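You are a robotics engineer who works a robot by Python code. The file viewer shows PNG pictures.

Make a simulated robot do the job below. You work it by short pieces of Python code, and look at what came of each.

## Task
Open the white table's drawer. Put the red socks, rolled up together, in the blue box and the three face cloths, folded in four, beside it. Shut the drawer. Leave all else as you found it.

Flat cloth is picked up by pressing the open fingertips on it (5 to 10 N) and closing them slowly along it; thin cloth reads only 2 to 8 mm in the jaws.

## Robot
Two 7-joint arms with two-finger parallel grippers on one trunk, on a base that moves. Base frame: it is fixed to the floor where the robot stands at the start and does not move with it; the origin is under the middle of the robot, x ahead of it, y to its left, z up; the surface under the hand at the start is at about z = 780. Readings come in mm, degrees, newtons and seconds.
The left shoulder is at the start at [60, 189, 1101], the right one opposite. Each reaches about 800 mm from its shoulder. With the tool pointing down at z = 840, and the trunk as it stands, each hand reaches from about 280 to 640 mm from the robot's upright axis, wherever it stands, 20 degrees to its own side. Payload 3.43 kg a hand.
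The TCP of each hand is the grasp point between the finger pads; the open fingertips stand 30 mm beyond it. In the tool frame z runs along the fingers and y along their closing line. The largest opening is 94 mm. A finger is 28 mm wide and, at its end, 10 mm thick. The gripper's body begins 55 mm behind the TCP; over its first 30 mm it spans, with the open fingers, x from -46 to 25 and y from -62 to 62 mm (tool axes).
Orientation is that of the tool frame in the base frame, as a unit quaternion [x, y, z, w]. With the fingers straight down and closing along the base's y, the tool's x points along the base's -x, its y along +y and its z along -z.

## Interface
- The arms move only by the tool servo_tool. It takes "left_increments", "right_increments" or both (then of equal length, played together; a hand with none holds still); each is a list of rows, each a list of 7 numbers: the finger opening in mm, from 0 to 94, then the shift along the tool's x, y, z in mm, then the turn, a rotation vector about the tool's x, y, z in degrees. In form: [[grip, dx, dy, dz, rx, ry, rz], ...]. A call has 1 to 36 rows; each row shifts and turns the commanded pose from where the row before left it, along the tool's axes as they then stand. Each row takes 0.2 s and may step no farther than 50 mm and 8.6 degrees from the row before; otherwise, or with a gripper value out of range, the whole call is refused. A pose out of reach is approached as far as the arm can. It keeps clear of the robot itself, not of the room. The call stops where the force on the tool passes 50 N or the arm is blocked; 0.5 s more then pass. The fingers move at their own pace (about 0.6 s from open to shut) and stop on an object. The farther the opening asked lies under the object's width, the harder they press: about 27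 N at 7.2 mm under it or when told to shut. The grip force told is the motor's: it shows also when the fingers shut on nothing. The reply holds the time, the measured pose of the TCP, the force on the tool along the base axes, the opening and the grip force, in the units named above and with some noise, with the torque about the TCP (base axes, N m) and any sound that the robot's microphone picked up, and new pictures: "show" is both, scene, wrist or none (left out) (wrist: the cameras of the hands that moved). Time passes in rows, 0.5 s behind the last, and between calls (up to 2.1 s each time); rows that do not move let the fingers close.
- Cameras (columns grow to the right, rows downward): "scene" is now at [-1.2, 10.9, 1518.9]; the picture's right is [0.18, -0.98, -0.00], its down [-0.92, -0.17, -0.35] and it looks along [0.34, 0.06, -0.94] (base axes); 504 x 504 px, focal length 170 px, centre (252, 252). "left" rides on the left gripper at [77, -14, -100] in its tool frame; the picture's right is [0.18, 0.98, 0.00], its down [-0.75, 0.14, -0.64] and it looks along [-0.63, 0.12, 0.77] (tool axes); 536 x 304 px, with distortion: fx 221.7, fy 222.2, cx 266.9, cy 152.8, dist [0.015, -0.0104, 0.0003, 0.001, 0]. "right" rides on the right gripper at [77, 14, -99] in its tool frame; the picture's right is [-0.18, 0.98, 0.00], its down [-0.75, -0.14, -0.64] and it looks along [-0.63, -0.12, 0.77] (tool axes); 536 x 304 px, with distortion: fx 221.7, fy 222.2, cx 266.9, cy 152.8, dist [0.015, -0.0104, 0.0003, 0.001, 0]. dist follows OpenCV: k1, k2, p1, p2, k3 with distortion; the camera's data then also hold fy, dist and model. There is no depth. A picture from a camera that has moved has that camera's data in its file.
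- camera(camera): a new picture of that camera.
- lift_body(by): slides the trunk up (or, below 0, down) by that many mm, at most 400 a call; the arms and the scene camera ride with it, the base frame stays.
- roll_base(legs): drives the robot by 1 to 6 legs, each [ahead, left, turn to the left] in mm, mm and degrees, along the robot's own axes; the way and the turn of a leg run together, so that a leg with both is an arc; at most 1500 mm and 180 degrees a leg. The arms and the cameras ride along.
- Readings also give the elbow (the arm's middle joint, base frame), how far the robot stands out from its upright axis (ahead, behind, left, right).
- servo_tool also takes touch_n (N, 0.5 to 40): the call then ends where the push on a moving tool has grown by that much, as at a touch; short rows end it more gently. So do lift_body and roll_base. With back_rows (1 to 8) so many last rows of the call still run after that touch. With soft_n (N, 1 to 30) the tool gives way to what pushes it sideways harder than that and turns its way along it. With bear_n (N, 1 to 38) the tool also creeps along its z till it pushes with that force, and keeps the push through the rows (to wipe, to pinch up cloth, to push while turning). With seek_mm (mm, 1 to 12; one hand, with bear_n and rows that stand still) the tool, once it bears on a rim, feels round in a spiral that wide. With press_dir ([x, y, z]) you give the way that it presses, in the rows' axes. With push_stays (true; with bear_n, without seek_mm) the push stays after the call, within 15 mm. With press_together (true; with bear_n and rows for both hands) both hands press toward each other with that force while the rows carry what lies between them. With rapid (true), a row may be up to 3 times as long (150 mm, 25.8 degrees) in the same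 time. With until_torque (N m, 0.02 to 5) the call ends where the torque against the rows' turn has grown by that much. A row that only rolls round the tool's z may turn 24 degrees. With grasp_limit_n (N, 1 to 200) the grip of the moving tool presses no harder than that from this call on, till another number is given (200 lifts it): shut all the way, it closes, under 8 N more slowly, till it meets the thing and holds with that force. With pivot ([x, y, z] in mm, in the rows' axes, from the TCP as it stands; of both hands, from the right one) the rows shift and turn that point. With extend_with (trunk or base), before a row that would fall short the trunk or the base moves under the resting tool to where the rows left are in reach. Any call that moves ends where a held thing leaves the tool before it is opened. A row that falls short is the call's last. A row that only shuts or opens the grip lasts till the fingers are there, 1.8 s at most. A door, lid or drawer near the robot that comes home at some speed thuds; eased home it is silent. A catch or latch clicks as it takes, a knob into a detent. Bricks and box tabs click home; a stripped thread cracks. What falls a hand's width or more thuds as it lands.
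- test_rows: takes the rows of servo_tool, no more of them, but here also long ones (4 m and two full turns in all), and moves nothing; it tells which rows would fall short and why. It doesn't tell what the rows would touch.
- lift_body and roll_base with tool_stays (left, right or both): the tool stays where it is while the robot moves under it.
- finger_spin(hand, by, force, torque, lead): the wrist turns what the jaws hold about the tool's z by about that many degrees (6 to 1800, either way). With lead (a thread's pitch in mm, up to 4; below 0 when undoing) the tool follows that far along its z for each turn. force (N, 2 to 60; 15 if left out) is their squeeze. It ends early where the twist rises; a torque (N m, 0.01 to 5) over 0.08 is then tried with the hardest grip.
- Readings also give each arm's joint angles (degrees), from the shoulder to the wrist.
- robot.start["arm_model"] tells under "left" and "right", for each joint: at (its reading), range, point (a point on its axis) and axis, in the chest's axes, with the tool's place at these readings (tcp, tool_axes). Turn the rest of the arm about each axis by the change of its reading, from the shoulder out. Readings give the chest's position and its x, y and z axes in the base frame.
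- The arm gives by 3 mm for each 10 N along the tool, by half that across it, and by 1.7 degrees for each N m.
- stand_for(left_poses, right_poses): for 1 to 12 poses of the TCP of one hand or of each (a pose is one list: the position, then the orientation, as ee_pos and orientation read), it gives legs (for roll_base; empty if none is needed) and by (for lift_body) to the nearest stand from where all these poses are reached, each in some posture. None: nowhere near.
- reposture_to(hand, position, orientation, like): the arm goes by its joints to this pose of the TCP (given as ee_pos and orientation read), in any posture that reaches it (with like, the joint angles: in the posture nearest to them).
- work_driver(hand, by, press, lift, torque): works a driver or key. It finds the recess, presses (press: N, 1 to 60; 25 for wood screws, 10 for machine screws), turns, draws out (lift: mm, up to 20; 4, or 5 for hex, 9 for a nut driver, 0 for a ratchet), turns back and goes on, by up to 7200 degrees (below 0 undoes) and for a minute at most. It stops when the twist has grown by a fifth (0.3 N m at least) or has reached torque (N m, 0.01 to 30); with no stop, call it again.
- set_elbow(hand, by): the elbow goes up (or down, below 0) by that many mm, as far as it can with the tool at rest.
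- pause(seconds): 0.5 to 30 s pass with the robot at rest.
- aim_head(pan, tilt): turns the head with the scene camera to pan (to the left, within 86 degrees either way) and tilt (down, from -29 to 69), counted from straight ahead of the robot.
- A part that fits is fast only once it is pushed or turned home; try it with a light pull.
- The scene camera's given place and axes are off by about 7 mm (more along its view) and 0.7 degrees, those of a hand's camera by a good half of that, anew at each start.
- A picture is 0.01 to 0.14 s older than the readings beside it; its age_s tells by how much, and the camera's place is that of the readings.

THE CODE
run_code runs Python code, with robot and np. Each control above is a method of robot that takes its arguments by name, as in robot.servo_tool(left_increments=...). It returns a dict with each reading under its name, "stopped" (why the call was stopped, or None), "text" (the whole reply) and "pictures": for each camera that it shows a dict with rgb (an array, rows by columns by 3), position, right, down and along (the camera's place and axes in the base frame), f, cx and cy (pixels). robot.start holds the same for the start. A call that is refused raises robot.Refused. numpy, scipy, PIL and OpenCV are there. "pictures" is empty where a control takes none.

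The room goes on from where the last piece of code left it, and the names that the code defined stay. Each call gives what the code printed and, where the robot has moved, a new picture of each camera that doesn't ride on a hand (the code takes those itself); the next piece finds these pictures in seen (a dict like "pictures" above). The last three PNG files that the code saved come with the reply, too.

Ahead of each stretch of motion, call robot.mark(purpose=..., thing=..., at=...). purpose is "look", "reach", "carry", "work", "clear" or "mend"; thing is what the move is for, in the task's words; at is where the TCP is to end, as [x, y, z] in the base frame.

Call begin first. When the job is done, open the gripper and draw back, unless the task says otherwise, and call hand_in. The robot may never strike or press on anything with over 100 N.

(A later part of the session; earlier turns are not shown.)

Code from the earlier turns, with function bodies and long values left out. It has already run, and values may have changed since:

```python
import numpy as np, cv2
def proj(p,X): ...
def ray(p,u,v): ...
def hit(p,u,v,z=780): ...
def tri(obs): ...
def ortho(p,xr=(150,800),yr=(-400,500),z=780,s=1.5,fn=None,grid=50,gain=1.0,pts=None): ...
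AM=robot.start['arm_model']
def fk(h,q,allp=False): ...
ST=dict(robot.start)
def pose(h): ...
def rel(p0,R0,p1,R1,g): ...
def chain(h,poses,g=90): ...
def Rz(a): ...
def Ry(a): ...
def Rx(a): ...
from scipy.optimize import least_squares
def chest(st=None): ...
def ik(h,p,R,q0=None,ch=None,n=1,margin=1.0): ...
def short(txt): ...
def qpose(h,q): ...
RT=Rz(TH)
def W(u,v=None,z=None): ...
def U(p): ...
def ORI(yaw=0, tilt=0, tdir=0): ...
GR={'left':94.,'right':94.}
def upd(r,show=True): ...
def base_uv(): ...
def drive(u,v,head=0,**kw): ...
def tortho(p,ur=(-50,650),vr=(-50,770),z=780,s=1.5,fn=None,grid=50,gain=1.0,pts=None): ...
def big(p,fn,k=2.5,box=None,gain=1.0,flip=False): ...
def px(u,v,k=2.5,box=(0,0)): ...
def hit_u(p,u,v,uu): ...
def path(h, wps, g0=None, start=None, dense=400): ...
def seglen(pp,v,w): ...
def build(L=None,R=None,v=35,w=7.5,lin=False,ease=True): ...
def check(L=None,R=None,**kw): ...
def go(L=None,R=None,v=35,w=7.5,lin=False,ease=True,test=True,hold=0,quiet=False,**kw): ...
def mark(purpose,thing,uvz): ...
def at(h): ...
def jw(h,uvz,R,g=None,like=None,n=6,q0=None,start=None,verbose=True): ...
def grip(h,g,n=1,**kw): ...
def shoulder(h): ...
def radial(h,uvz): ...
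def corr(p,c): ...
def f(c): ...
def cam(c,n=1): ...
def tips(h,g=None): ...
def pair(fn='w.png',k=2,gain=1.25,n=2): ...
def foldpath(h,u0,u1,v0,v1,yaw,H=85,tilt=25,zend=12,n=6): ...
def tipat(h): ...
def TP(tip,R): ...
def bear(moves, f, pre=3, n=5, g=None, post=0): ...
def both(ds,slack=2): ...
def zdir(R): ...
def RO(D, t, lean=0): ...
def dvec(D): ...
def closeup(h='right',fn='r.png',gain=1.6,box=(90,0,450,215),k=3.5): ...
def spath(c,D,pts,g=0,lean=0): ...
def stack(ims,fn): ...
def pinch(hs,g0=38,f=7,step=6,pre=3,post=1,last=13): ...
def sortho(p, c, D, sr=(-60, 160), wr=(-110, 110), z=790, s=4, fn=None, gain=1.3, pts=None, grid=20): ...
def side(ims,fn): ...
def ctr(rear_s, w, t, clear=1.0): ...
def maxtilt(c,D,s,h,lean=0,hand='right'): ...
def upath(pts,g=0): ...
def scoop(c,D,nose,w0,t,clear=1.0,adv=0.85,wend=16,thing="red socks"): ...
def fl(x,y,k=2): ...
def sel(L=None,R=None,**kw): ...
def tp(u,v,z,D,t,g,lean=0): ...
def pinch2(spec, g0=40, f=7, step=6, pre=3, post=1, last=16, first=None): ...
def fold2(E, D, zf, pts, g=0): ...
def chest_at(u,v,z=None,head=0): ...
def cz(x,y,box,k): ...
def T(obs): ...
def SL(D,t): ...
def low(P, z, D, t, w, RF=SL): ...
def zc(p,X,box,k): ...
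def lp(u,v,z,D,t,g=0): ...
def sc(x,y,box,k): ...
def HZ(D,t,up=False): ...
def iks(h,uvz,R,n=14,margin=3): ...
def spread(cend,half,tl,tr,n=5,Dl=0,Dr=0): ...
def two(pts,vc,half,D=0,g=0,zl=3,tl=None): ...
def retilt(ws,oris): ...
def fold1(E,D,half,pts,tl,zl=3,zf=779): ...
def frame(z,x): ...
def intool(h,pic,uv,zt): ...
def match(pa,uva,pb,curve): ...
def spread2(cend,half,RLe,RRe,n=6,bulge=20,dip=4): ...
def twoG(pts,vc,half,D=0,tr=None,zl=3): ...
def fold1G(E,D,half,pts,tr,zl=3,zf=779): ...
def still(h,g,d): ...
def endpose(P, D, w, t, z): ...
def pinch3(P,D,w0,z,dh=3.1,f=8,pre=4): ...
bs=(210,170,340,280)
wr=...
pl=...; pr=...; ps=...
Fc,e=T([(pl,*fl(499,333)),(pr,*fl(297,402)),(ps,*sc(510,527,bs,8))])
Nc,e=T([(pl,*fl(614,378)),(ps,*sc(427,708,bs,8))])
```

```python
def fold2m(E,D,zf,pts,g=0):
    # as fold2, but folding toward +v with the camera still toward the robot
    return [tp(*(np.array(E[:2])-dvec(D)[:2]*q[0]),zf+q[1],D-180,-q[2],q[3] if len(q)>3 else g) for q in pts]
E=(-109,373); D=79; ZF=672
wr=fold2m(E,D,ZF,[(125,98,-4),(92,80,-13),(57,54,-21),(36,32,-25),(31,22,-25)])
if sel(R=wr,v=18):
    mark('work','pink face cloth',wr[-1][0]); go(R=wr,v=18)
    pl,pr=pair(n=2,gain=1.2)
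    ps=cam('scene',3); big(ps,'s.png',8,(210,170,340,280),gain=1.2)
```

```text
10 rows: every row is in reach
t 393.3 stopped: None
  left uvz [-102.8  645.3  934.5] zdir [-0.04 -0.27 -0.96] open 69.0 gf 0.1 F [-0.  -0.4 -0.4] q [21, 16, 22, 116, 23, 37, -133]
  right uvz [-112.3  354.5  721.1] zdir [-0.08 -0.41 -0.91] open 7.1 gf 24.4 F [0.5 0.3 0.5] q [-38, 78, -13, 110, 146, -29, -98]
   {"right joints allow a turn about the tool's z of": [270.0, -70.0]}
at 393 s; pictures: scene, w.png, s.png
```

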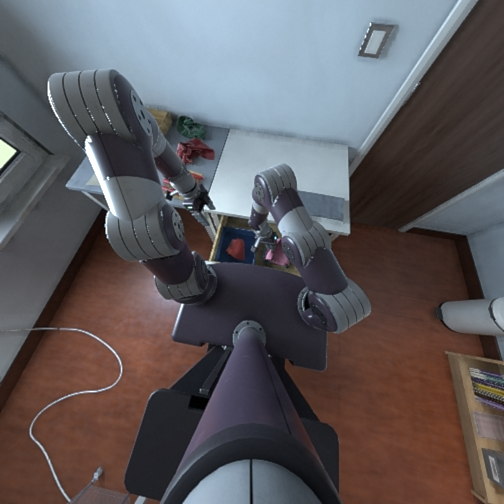

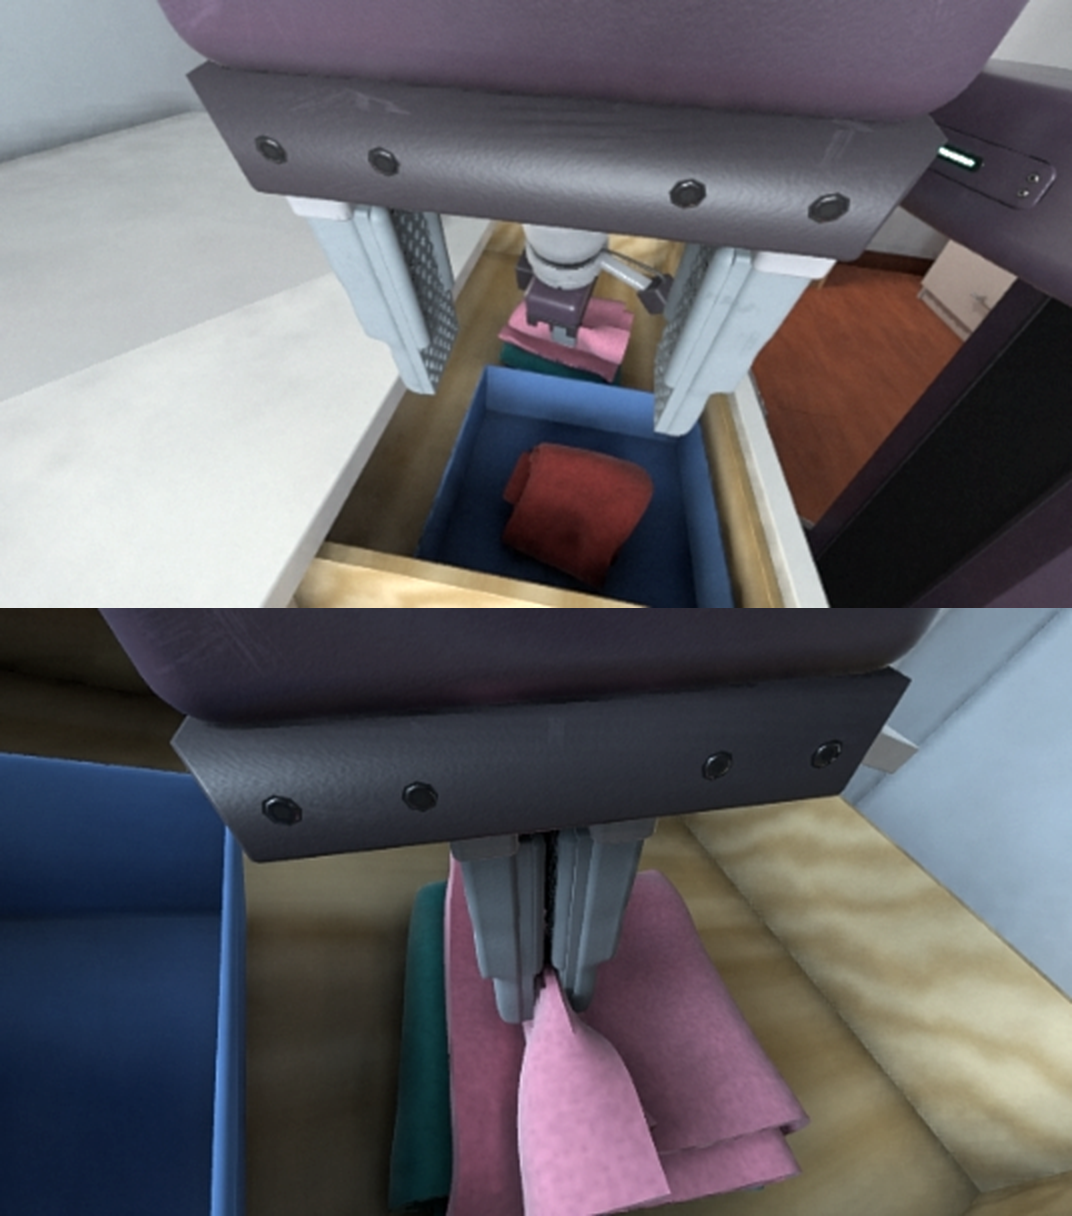

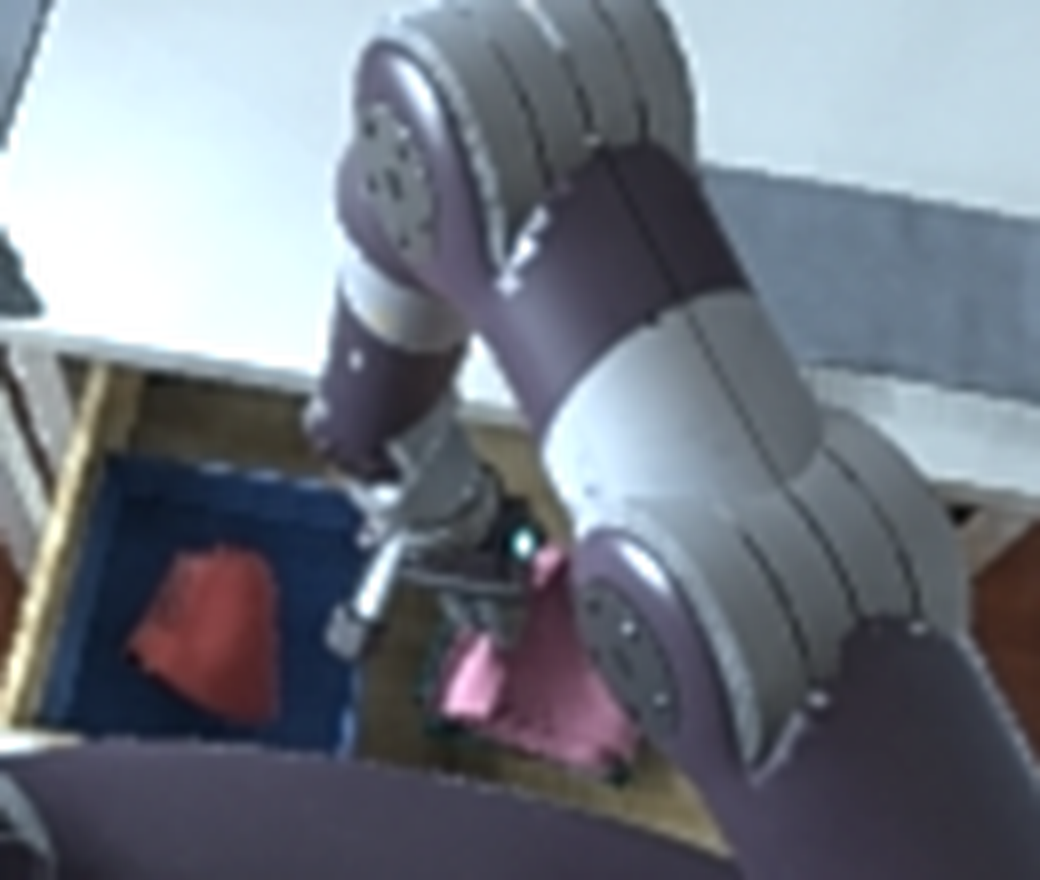

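```python
wr=fold2m(E,D,ZF,[(26,26,-25,26),(20,30,-24,44),(12,36,-22,58),(8,55,-18,58),(12,100,-8,52)])
mark('clear','pink face cloth',wr[-1][0])
r=robot.servo_tool(right_increments=still('right',20,(0,0,2))[:2]); upd(r,show=False); GR['right']=20
go(R=wr,v=12,hold=1)
pl,pr=pair(n=2,gain=1.2)
ps=cam('scene',3); big(ps,'s.png',8,(210,170,340,280),gain=1.2)
```

```text
t 396.2 stopped: None
  left uvz [-102.8  645.2  934.5] zdir [-0.04 -0.27 -0.96] open 69.0 gf 0.0 F [ 0.2 -0.5 -0.4] q [21, 16, 22, 116, 23, 37, -133]
  right uvz [-110.2  363.9  802.1] zdir [-0.03 -0.14 -0.99] open 52.4 gf 0.0 F [ 0.4 -0.1  0.1] q [-33, 58, -12, 127, 155, -14, -112]
   {"right joints allow a turn about the tool's z of": [280.0, -60.0]}
at 396 s; pictures: scene, w.png, s.png
```

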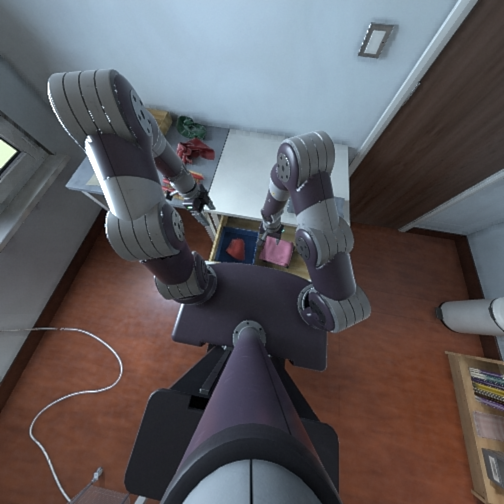

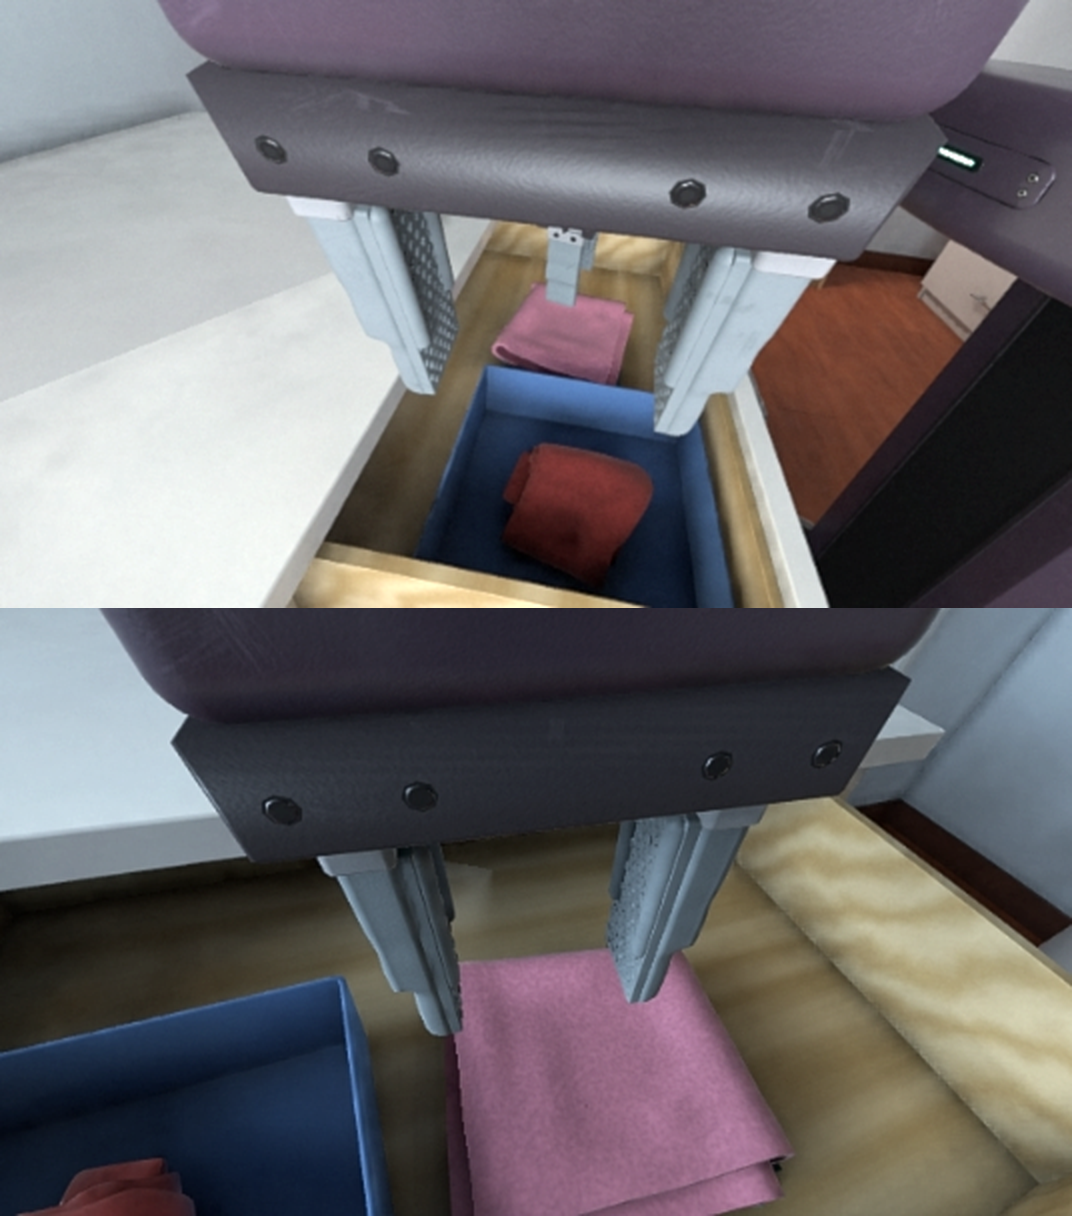

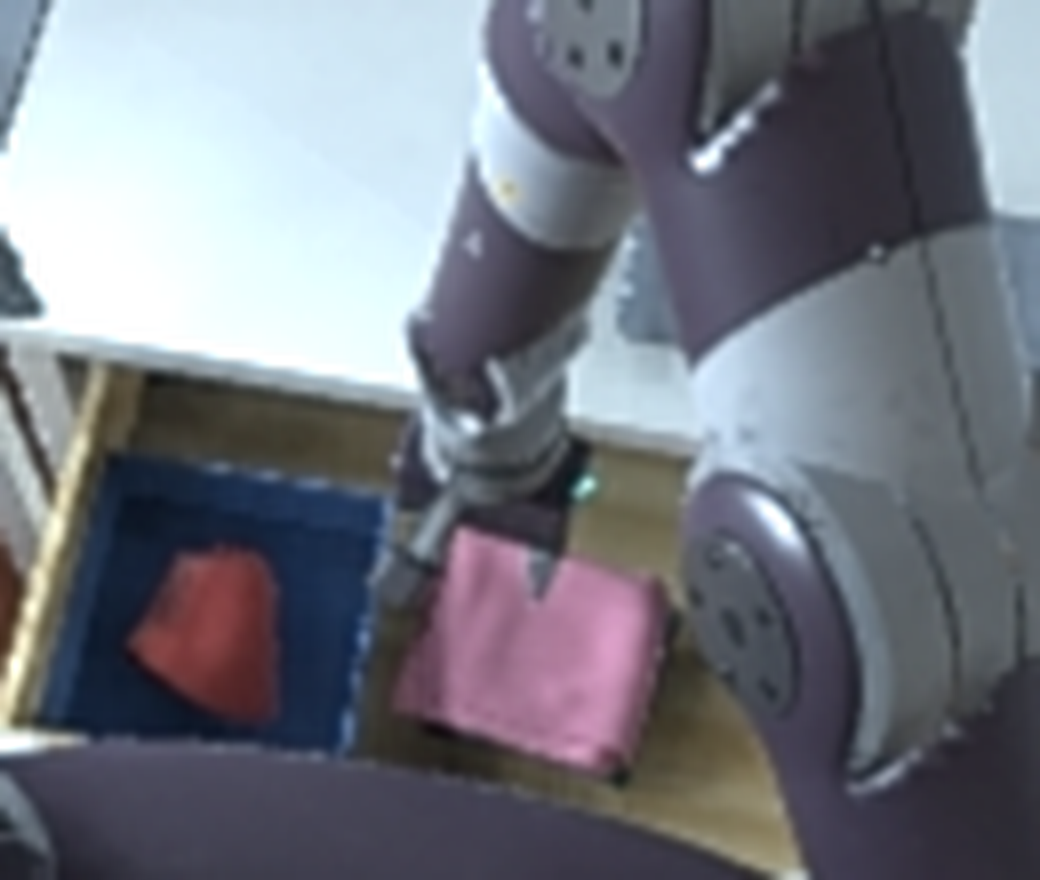

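```python
p=cam('scene',2); big(p,'s.png',k=2)
pair()
```

```text
at 396 s; pictures: s.png, w.png
```

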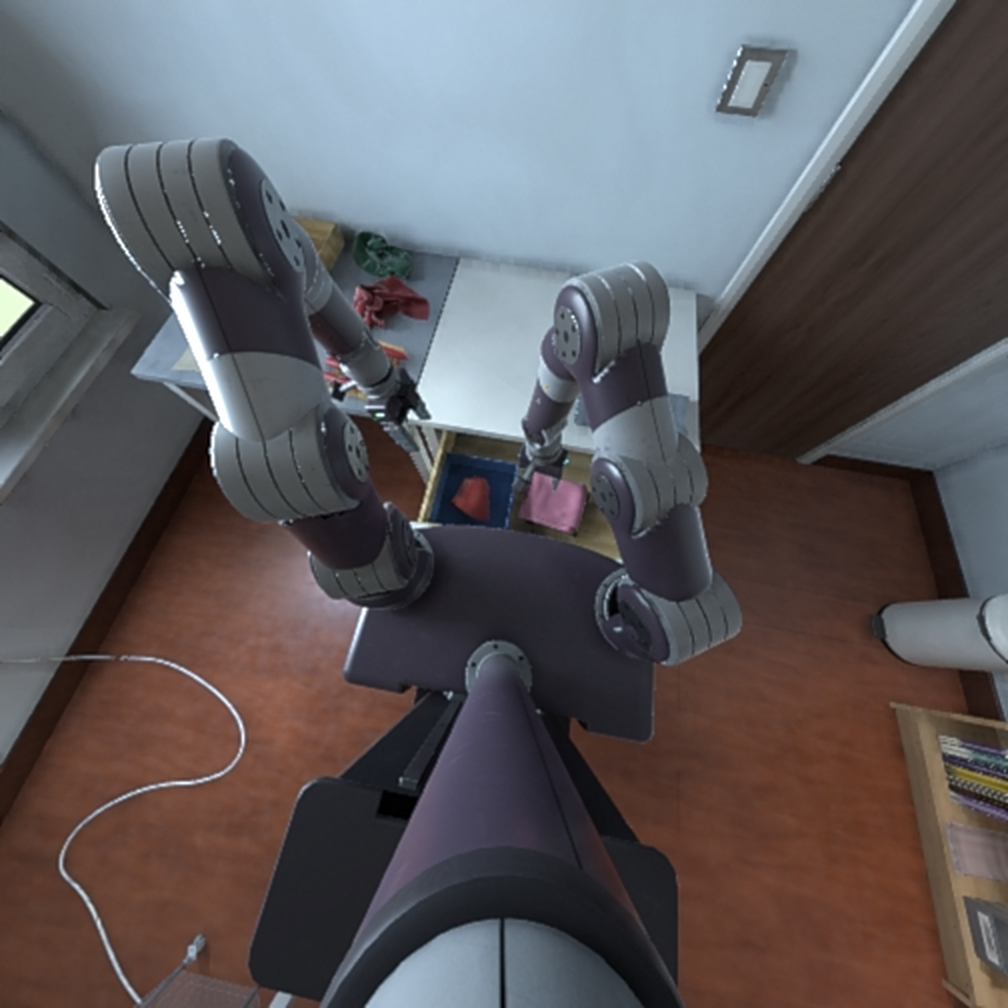

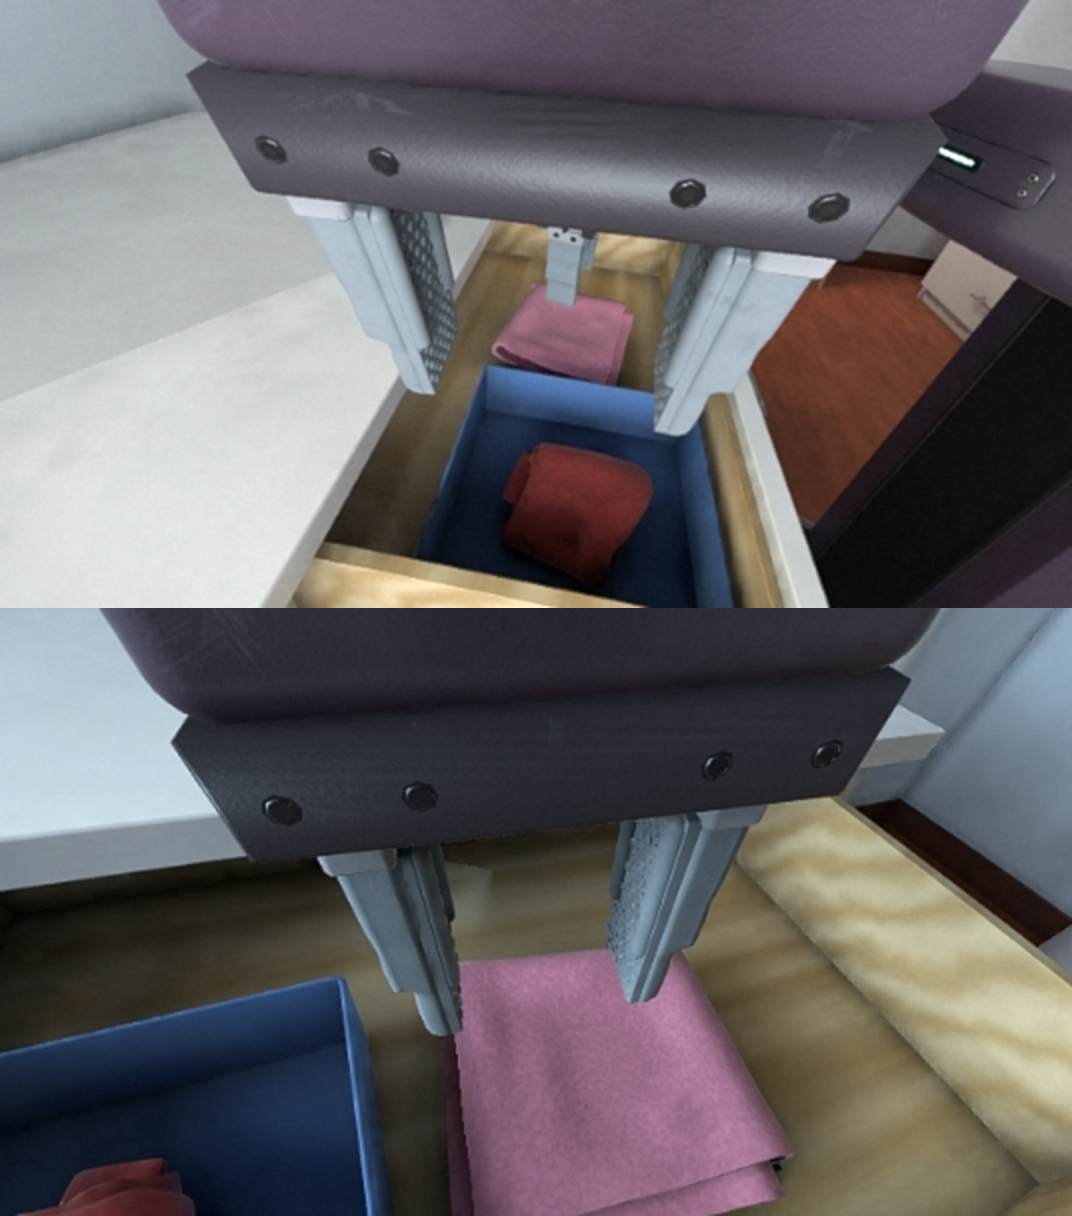

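```python
Lp=cam('left',4);Rp=cam('right',4);S=cam('scene',4)
a=big(Lp,'a.png',k=9,box=(205,95,305,175),gain=1.3,flip=True)
b=big(S,'b.png',k=14,box=(245,222,310,280),gain=1.3)
tortho(Rp,ur=(-260,20),vr=(180,460),z=688,s=3,fn='c.png',grid=20,gain=1.4)
print(ST['right_joint angles'],AM['right']['range'])
```

```text
[-32.8, 58.4, -12.5, 127.2, 155.1, -13.6, -111.5] [[-129.0, 129.0], [-18.0, 155.0], [-26.0, 95.0], [2.0, 147.0], [-164.0, 164.0], [-115.0, 55.0], [-172.0, 172.0]]
at 396 s; pictures: a.png, b.png, c.png
```

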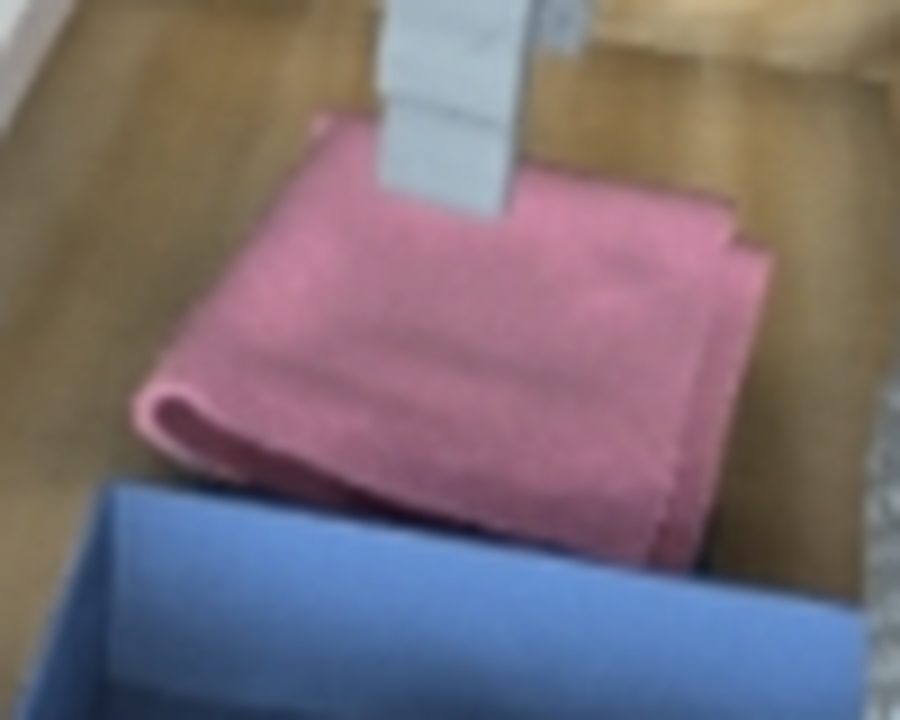

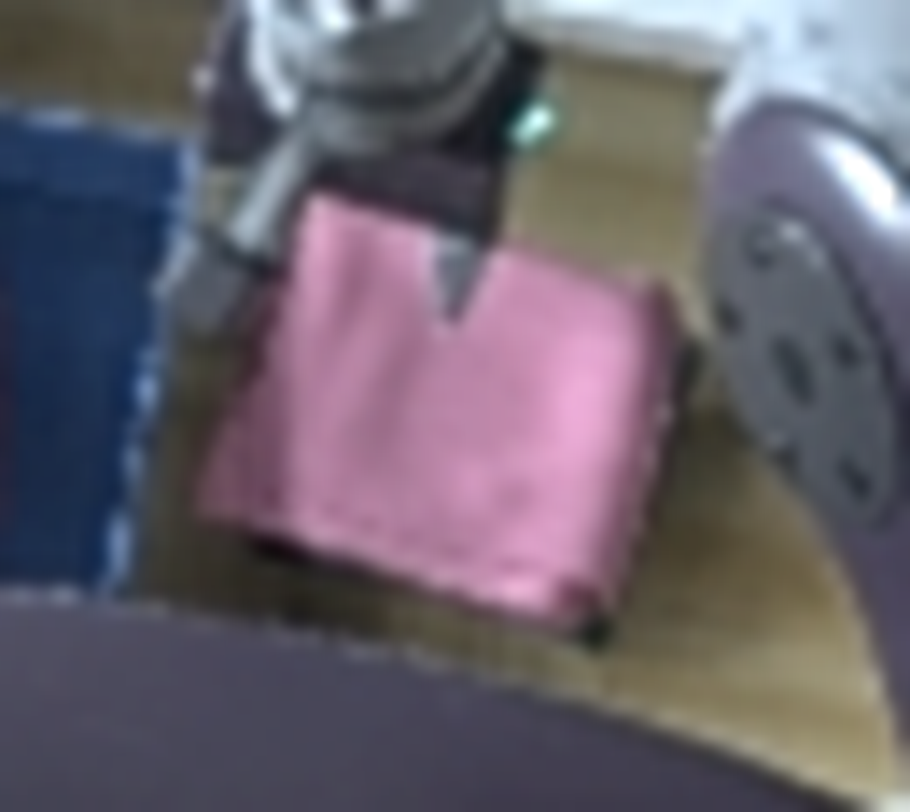

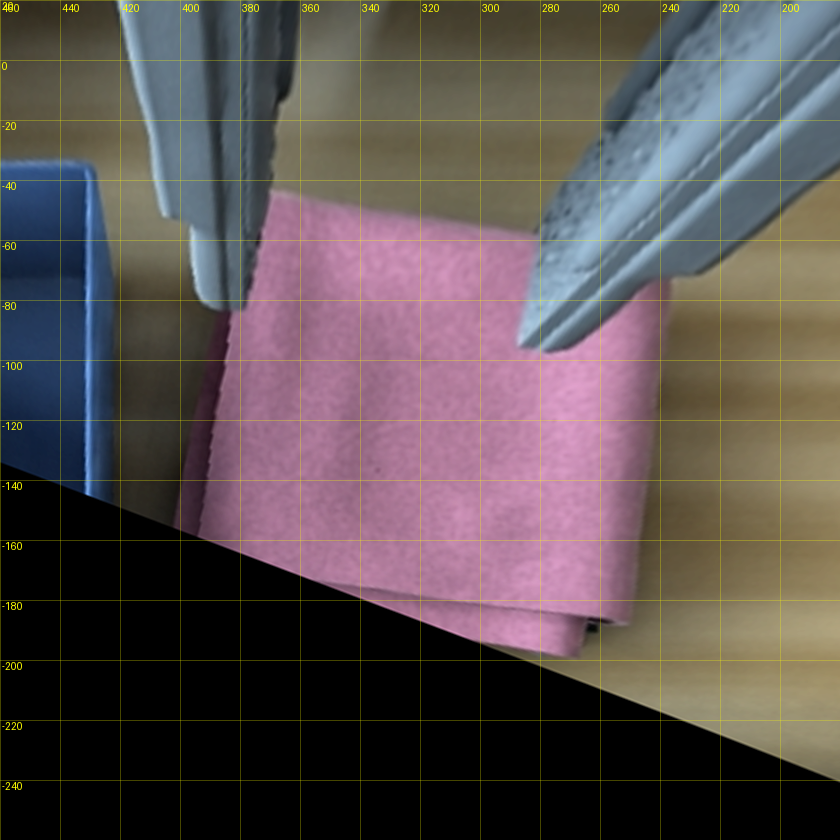

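```python
w0=43;t0=np.degrees(np.arcsin(3.1/w0))
P=(131,267)
p1,R1=endpose(P,-90,w0,t0,788.5+45)
p2,R2=endpose(P,-90,w0,t0,788.5)
print(p1,p2)
for like in (None,[-30,40,0,100,20,20,0]):
    print(ik('right',W(p2),R2,q0=like))
way=[(np.array([-85,355,860]),RO(-99,7),50),(np.array([20,322,885]),RO(-95,6),46),(p1,R1,w0),(p2,R2,w0)]
sel(R=way)
print(ST['chest position'],ST['trunk travel left (down, up)'])
```

```text
[131.         290.60684582 861.87193738] [131.         290.60684582 816.87193738]
(np.float64(27.60995138250732), array([ -13.30852863,   73.40344311,  -12.34061066,   76.60432982,
        163.        ,  -41.52940748, -154.02022783]))
(np.float64(0.0004251635019634265), array([-10.5672175 ,  71.87037263,  -5.02936027,  66.35759451,
        -5.44804739,  47.68845708,  14.41471537]))
11 rows: right hand would fall short: row 3, 4, 5, 6, 7, 8 (row 3: joint 5 at its end (1 is at the shoulder); short by 16.0 mm and 1.0 degrees; another posture of the arm reaches the last pose; with extend_with the robot looks for a place from which the rows are in reach)
[-134.2, 183.1, 1100.9] [-673.0, 317.0]
at 396 s; pictures: scene
```

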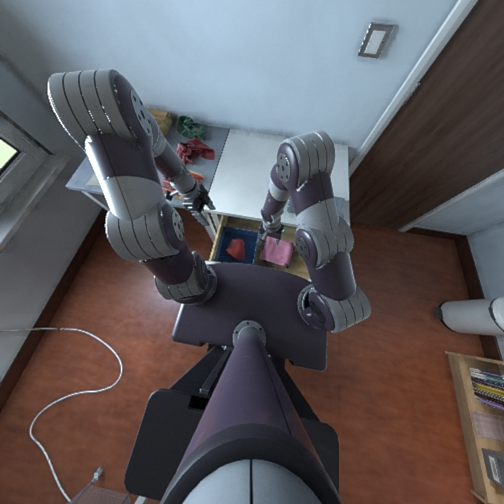

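```python
pA,RA=endpose(P,-90,w0,t0,788.5+60)
like=[-12,70,-5,68,-5,46,14]
way=jw('right',pA,RA,g=w0,like=like,n=8)
for p,R,g in way: print(np.round(p),np.round((RT.inv()*R).apply([0,0,1]),2),np.round((RT.inv()*R).apply([1,0,0]),2),round(g))
sel(R=way)
sel(R=way+[(p2,R2,w0)])
```

```text
right ik err 0.0 [-11, 65, -7, 70, -5, 53, 14]
[-38. 396. 805.] [ 0.16  0.02 -0.99] [-0.97  0.17 -0.16] 51
[ 18. 429. 818.] [ 0.27  0.19 -0.94] [-0.96  0.15 -0.25] 50
[ 55. 454. 836.] [ 0.29  0.35 -0.89] [-0.96  0.11 -0.27] 49
[ 75. 464. 850.] [ 0.24  0.44 -0.87] [-0.97  0.05 -0.24] 48
[ 86. 454. 858.] [ 0.15  0.45 -0.88] [-0.98 -0.03 -0.18] 46
[ 96. 421. 861.] [ 0.06  0.37 -0.93] [-0.99 -0.09 -0.1 ] 45
[110. 365. 864.] [ 0.    0.19 -0.98] [-1.   -0.08 -0.02] 44
[131. 291. 877.] [ 0.   -0.07 -1.  ] [-1.  0. -0.] 43
14 rows: every row is in reach
15 rows: right hand would fall short: row 5, 6, 7, 8, 9 (row 5: the arm can't take that pose from this posture; short by 35.0 mm and 6.0 degrees; another posture of the arm reaches the last pose; with extend_with the robot looks for a place from which the rows are in reach)
at 396 s; pictures: scene
```

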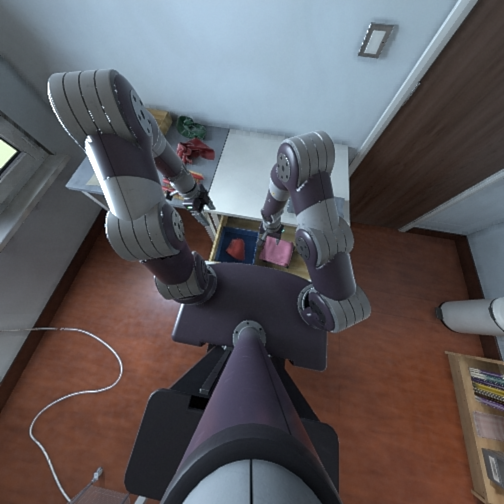

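```python
import io,contextlib
def q_ok(way,**kw):
    with contextlib.redirect_stdout(io.StringIO()) as f:
        try: ok=check(R=way,**kw)
        except Exception as e: return False,str(e)[:100]
    return ok,f.getvalue()[:170]
pB,RB=endpose(P,-90,w0,t0,788.5+40)
for tl in (8,14,20):
  for lean in (0,10):
    way=[(np.array([-85,372,850]),RO(-99,-tl*0.5,lean*0.7),50),(np.array([-10,365,872]),RO(-96,-tl,lean),48),(np.array([75,330,872]),RO(-92,-tl*0.6,lean*0.5),45),(pB,RB,w0)]
    print(tl,lean,np.round((RT.inv()*way[1][1]).apply([0,0,1]),2),q_ok(way,v=30),q_ok(way+[(p2,R2,w0)],v=30)[0])
```

```text
8 0 [ 0.01  0.14 -0.99] (False, '11 rows: right hand would fall short: row 2, 3, 4, 5, 6 (row 2: joint 5 at its end (1 is at the shoulder); short by 24.0 mm and 5.0 degrees; another posture of the arm re') False
8 10 [-0.16  0.15 -0.98] (False, '11 rows: right hand would fall short: row 1, 2, 3, 4, 5 (row 1: joint 5 at its end (1 is at the shoulder); short by 5.0 mm and 1.0 degrees; another posture of the arm rea') False
14 0 [ 0.03  0.24 -0.97] (False, '12 rows: right hand would fall short: row 2, 3, 4, 5, 6 (row 2: joint 5 at its end (1 is at the shoulder); short by 21.0 mm and 5.0 degrees; another posture of the arm re') False
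14 10 [-0.15  0.26 -0.96] (False, '12 rows: right hand would fall short: row 1, 2, 3, 4, 5, 6 (row 1: joint 5 at its end (1 is at the shoulder); short by 3.0 mm and 1.0 degrees; another posture of the arm ') False
20 0 [ 0.04  0.34 -0.94] (False, '12 rows: right hand would fall short: row 2, 3, 4, 5, 6 (row 2: joint 5 at its end (1 is at the shoulder); short by 17.0 mm and 5.0 degrees; another posture of the arm re') False
20 10 [-0.14  0.35 -0.93] (False, '12 rows: right hand would fall short: row 2, 3, 4, 5, 6 (row 2: joint 5 at its end (1 is at the shoulder); short by 19.0 mm and 6.0 degrees; another posture of the arm re') False
at 396 s; pictures: scene
```

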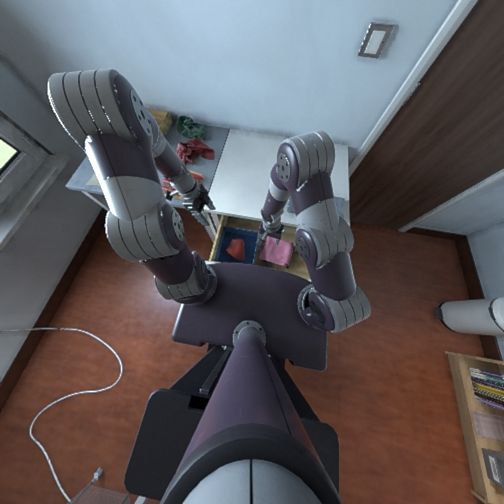

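```python
print('elbow',U(ST['right_elbow']))
for j3 in (-20,-10,0,10,20,30):
    for j1 in (-40,-10,20):
        e,q=ik('right',W(p2),R2,q0=[j1,65,j3,68,150,-48,-140])
        print(j3,j1,round(e,1),np.round(q).astype(int).tolist())
```

```text
elbow [-162.33361986  354.05169942 1270.2       ]
-20 -40 27.6 [-13, 73, -12, 77, 163, -42, -154]
-20 -10 27.6 [-13, 73, -12, 77, 163, -42, -154]
-20 20 27.6 [-13, 73, -12, 77, 163, -42, -154]
-10 -40 27.6 [-13, 73, -12, 77, 163, -42, -154]
-10 -10 27.6 [-13, 73, -12, 77, 163, -42, -154]
-10 20 27.6 [-13, 73, -12, 77, 163, -42, -154]
0 -40 27.6 [-13, 73, -12, 77, 163, -42, -154]
0 -10 27.6 [-13, 73, -12, 77, 163, -42, -154]
0 20 27.6 [-13, 73, -12, 77, 163, -42, -154]
10 -40 27.6 [-13, 73, -12, 77, 163, -42, -154]
10 -10 27.6 [-13, 73, -12, 77, 163, -42, -154]
10 20 27.6 [-13, 73, -12, 77, 163, -42, -154]
20 -40 27.6 [-13, 73, -12, 77, 163, -42, -154]
20 -10 27.6 [-13, 73, -12, 77, 163, -42, -154]
20 20 27.6 [-13, 73, -12, 77, 163, -42, -154]
30 -40 27.6 [-13, 73, -12, 77, 163, -42, -154]
30 -10 27.6 [-13, 73, -12, 77, 163, -42, -154]
30 20 27.6 [-13, 73, -12, 77, 163, -42, -154]
at 396 s; pictures: none, as the robot has not moved
```

```python
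qa=np.array(ST['right_joint angles'],float)
pB,RB=endpose(P,-90,w0,t0,788.5+45)
e,qb=ik('right',W(pB),RB,q0=[-12,70,-5,68,-5,46,14]); print(np.round(qb))
def design(ss,j5,j6,path_pts):
    out=[];q=qa.copy()
    pa,Ra=pose('right'); fa,FRa=qpose('right',qa); da=pa-fa
    for s,a5,a6,pt in zip(ss,j5,j6,path_pts):
        ref=qa+(qb-qa)*s
        def f(x):
            qq=np.r_[x[:4],a5,a6,x[4]]; p,R=qpose('right',qq)
            yax=(RT.inv()*R).apply([0,1,0]); yaw=np.degrees(np.arctan2(yax[1],yax[0]))
            return np.r_[p+da*(1-s)-W(pt),(yaw-(79+11*s)),0.3*(x[2]-ref[2])]
        o=least_squares(f,np.r_[q[:4],q[6]+(q[4]-a5)*0.95]); q=np.r_[o.x[:4],a5,a6,o.x[4]]
        p,R=qpose('right',q); out.append((np.array(pt,float),R,52+(w0-52)*s))
        print('   ',np.round(q).astype(int).tolist(),np.round((RT.inv()*R).apply([0,0,1]),2))
    return out
print('A: negative side')
wa=design([0.1,0.2,0.3,0.45,0.65],[125,85,40,0,-5],[-11,-9,-8,-4,22],[(-100,355,825),(-82,345,848),(-55,335,866),(-10,322,878),(55,305,880)])+[(pB,RB,w0)]
print(q_ok(wa,v=30),q_ok(wa+[(p2,R2,w0)],v=30))
print('B: positive side')
wb=design([0.1,0.2,0.3,0.45,0.65],[140,110,65,25,3],[-4,6,9,15,32],[(-100,360,825),(-82,355,848),(-55,347,866),(-10,335,878),(55,312,880)])+[(pB,RB,w0)]
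print(q_ok(wb,v=30),q_ok(wb+[(p2,R2,w0)],v=30))
```

```text
[-11.  67.  -6.  69.  -5.  51.  14.]
A: negative side
    [-33, 53, -12, 132, 125, -11, -83] [ 0.09 -0.13 -0.99]
    [-29, 48, -11, 136, 85, -9, -47] [ 0.19 -0.07 -0.98]
    [-24, 45, -11, 137, 40, -8, -8] [ 0.27  0.02 -0.96]
    [-17, 44, -10, 131, 0, -4, 24] [ 0.31  0.09 -0.95]
    [-13, 51, -8, 107, -5, 22, 22] [ 0.16  0.   -0.99]
(False, "11 rows: right hand would fall short: row 6, 7, 8, 9, 10 (row 6: the arm can't take that pose from this posture; short by 14.0 mm and 1.0 degrees; another posture of the ") (True, '13 rows: every row is in reach\n')
B: positive side
    [-29, 53, -12, 133, 140, -4, -101] [ 0.07 -0.02 -1.  ]
    [-22, 48, -11, 136, 110, 6, -78] [ 0.11  0.15 -0.98]
    [-18, 46, -11, 132, 65, 9, -38] [ 0.11  0.18 -0.98]
    [-15, 46, -10, 121, 25, 15, -2] [ 0.11  0.14 -0.98]
    [-12, 53, -8, 100, 3, 32, 14] [ 0.05  0.04 -1.  ]
(False, "12 rows: right hand would fall short: row 3, 4, 5, 6, 7, 8 (row 3: the arm can't take that pose from this posture; short by 15.0 mm and 5.0 degrees; another posture of th") (True, '13 rows: every row is in reach\n')
at 396 s; pictures: scene
```

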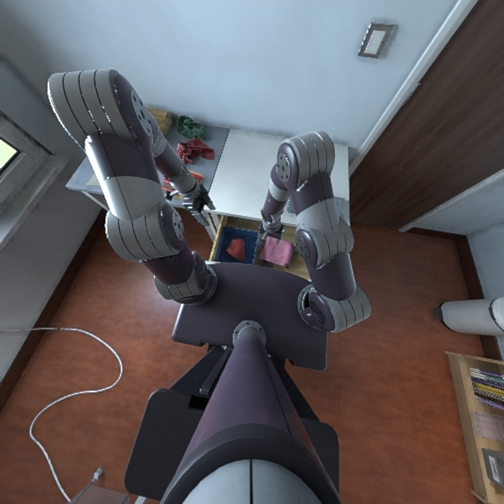

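```python
pts=[(-100,358,825),(-82,350,848),(-55,340,866),(-10,326,878),(55,306,880)]
with contextlib.redirect_stdout(io.StringIO()):
    wc=design([0.1,0.2,0.3,0.45,0.65],[145,115,70,30,5],[-2,11,15,20,34],pts)+[(pB,RB,w0)]
    wd=design([0.1,0.2,0.3,0.45,0.65],[125,85,40,-5,-8],[-13,-13,-12,-4,22],pts)+[(pB,RB,w0)]
for nm,wy in (('A',wa),('B',wb),('C',wc),('D',wd)):
    print(nm,[(v,w,q_ok(wy,v=v,w=w)[0],q_ok(wy,v=v,w=w)[1][:3]) for v,w in((32,7),(28,6),(25,5),(22,4.5),(20,4))])
```

```text
A [(32, 7, False, '11 '), (28, 6, True, '12 '), (25, 5, True, '13 '), (22, 4.5, True, '15 '), (20, 4, True, '16 ')]
B [(32, 7, False, '11 '), (28, 6, False, '13 '), (25, 5, False, '15 '), (22, 4.5, True, '16 '), (20, 4, False, '18 ')]
C [(32, 7, False, '12 '), (28, 6, False, '13 '), (25, 5, True, '15 '), (22, 4.5, True, '17 '), (20, 4, True, '19 ')]
D [(32, 7, True, '11 '), (28, 6, True, '13 '), (25, 5, True, '14 '), (22, 4.5, True, '16 '), (20, 4, True, '17 ')]
at 396 s; pictures: scene
```

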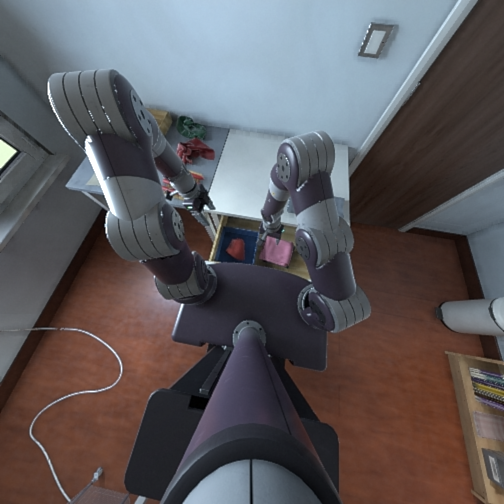

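```python
mark('reach','grey face cloth',pB)
r=go(R=wd,v=26,w=5.5)
Rp=closeup()
tortho(Rp,ur=(30,240),vr=(180,380),z=784,s=4.5,fn='c.png',grid=10,gain=1.6)
```

```text
t 399.8 stopped: None
  left uvz [-103.   644.9  934.7] zdir [-0.04 -0.27 -0.96] open 69.0 gf 0.0 F [-0.1 -0.4 -0.4] q [21, 16, 22, 116, 23, 37, -133]
  right uvz [130.9 291.7 861.5] zdir [ 0.   -0.07 -1.  ] open 43.2 gf 0.1 F [ 0.2 -0.2  0.2] q [-11, 75, -23, 78, -5, 51, 14]
   {"right joints allow a turn about the tool's z of": [150.0, -180.0]}
at 400 s; pictures: scene, r.png, c.png
```

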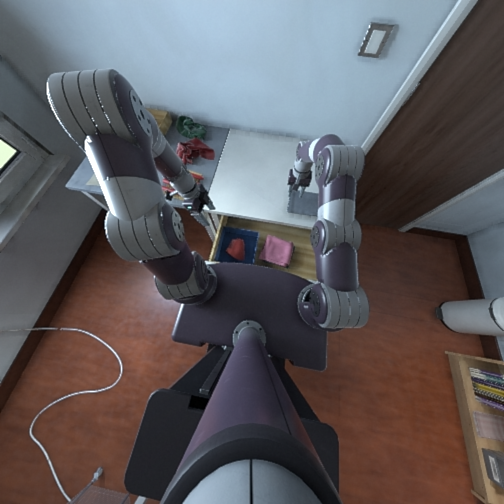

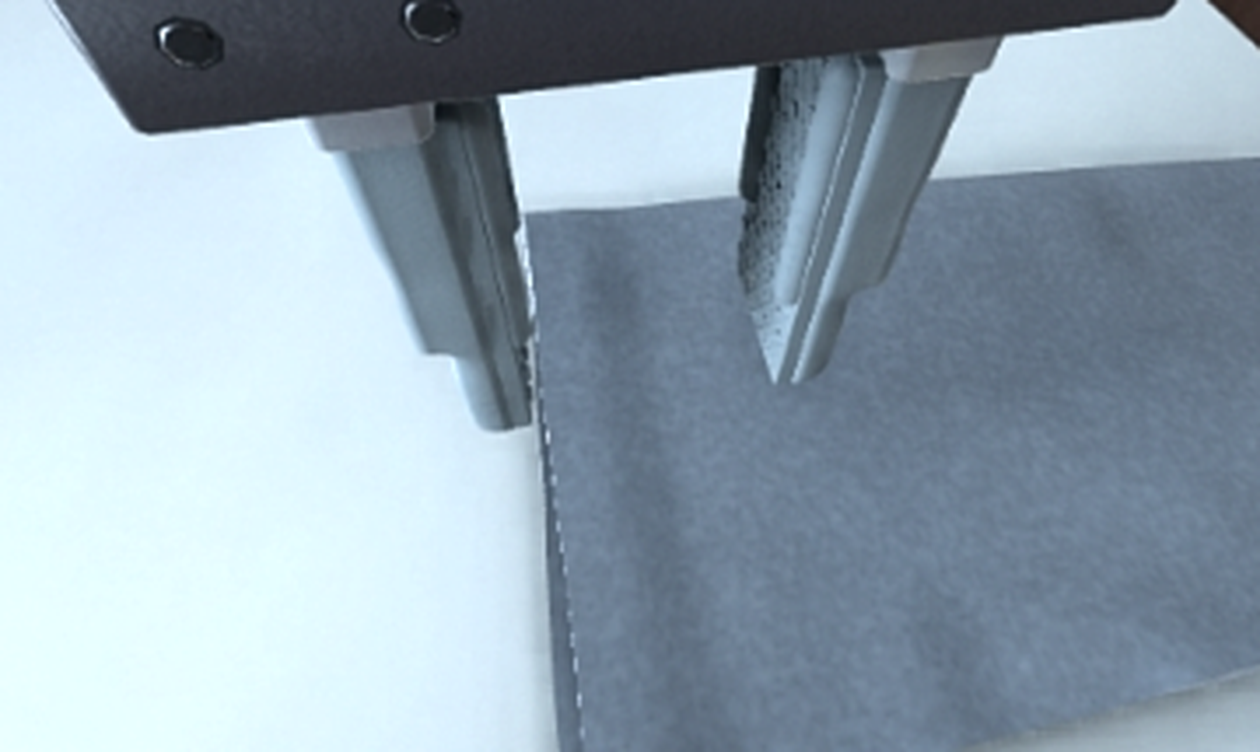

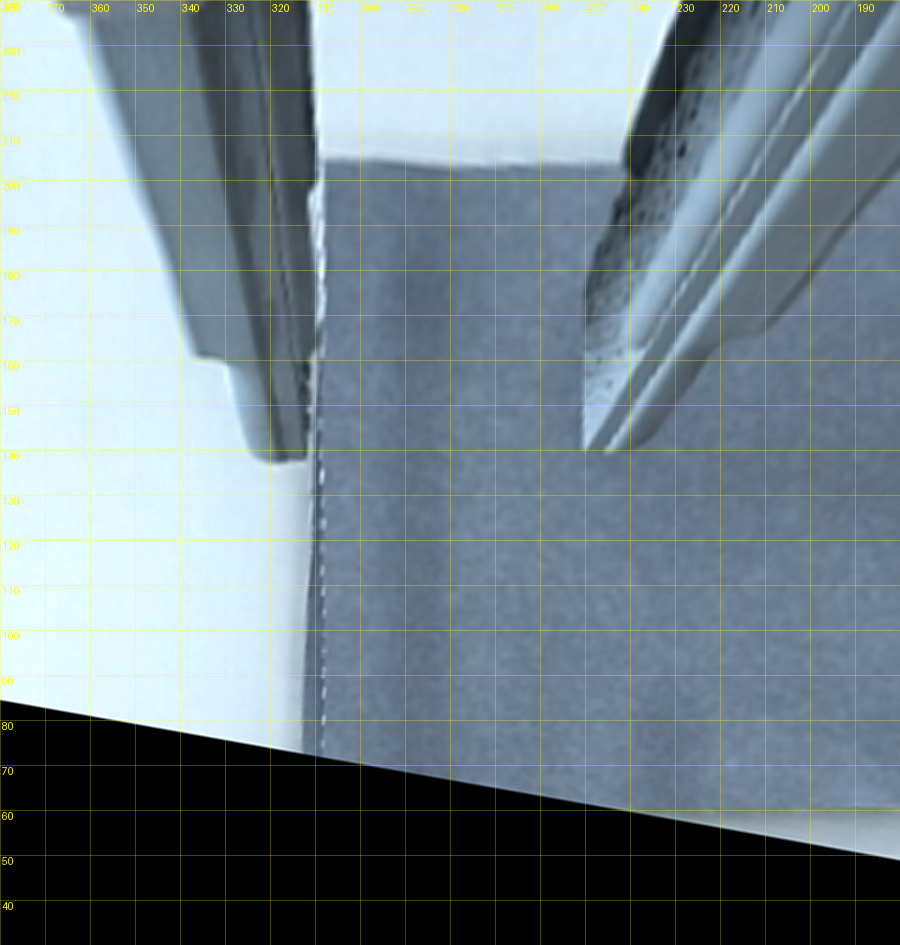

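```python
P=(130,266.5)
p2,R2=endpose(P,-90,w0,t0,789)
mark('reach','grey face cloth',p2)
r=go(R=[(p2,R2,w0)],v=18,hold=1)
Rp=closeup(box=(170,50,380,170),k=6)
tortho(Rp,ur=(80,190),vr=(240,350),z=784,s=8,fn='c.png',grid=10,gain=1.6)
print(np.round(tips('right'),1))
```

```text
t 401.0 stopped: None
  left uvz [-102.8  644.9  934.6] zdir [-0.04 -0.27 -0.96] open 69.0 gf 0.1 F [-0.  -0.5 -0.4] q [21, 16, 22, 116, 23, 37, -133]
  right uvz [130.5 290.3 817.5] zdir [ 0.   -0.07 -1.  ] open 43.2 gf 0.2 F [ 0.3 -0.1  0.3] q [-11, 79, -20, 75, -6, 47, 14]
   {"right joints allow a turn about the tool's z of": [150.0, -180.0]}
[[144.6 266.6 789.1]
 [144.5 309.7 786. ]
 [116.6 266.5 789.1]
 [116.5 309.6 786. ]]
at 401 s; pictures: scene, r.png, c.png
```

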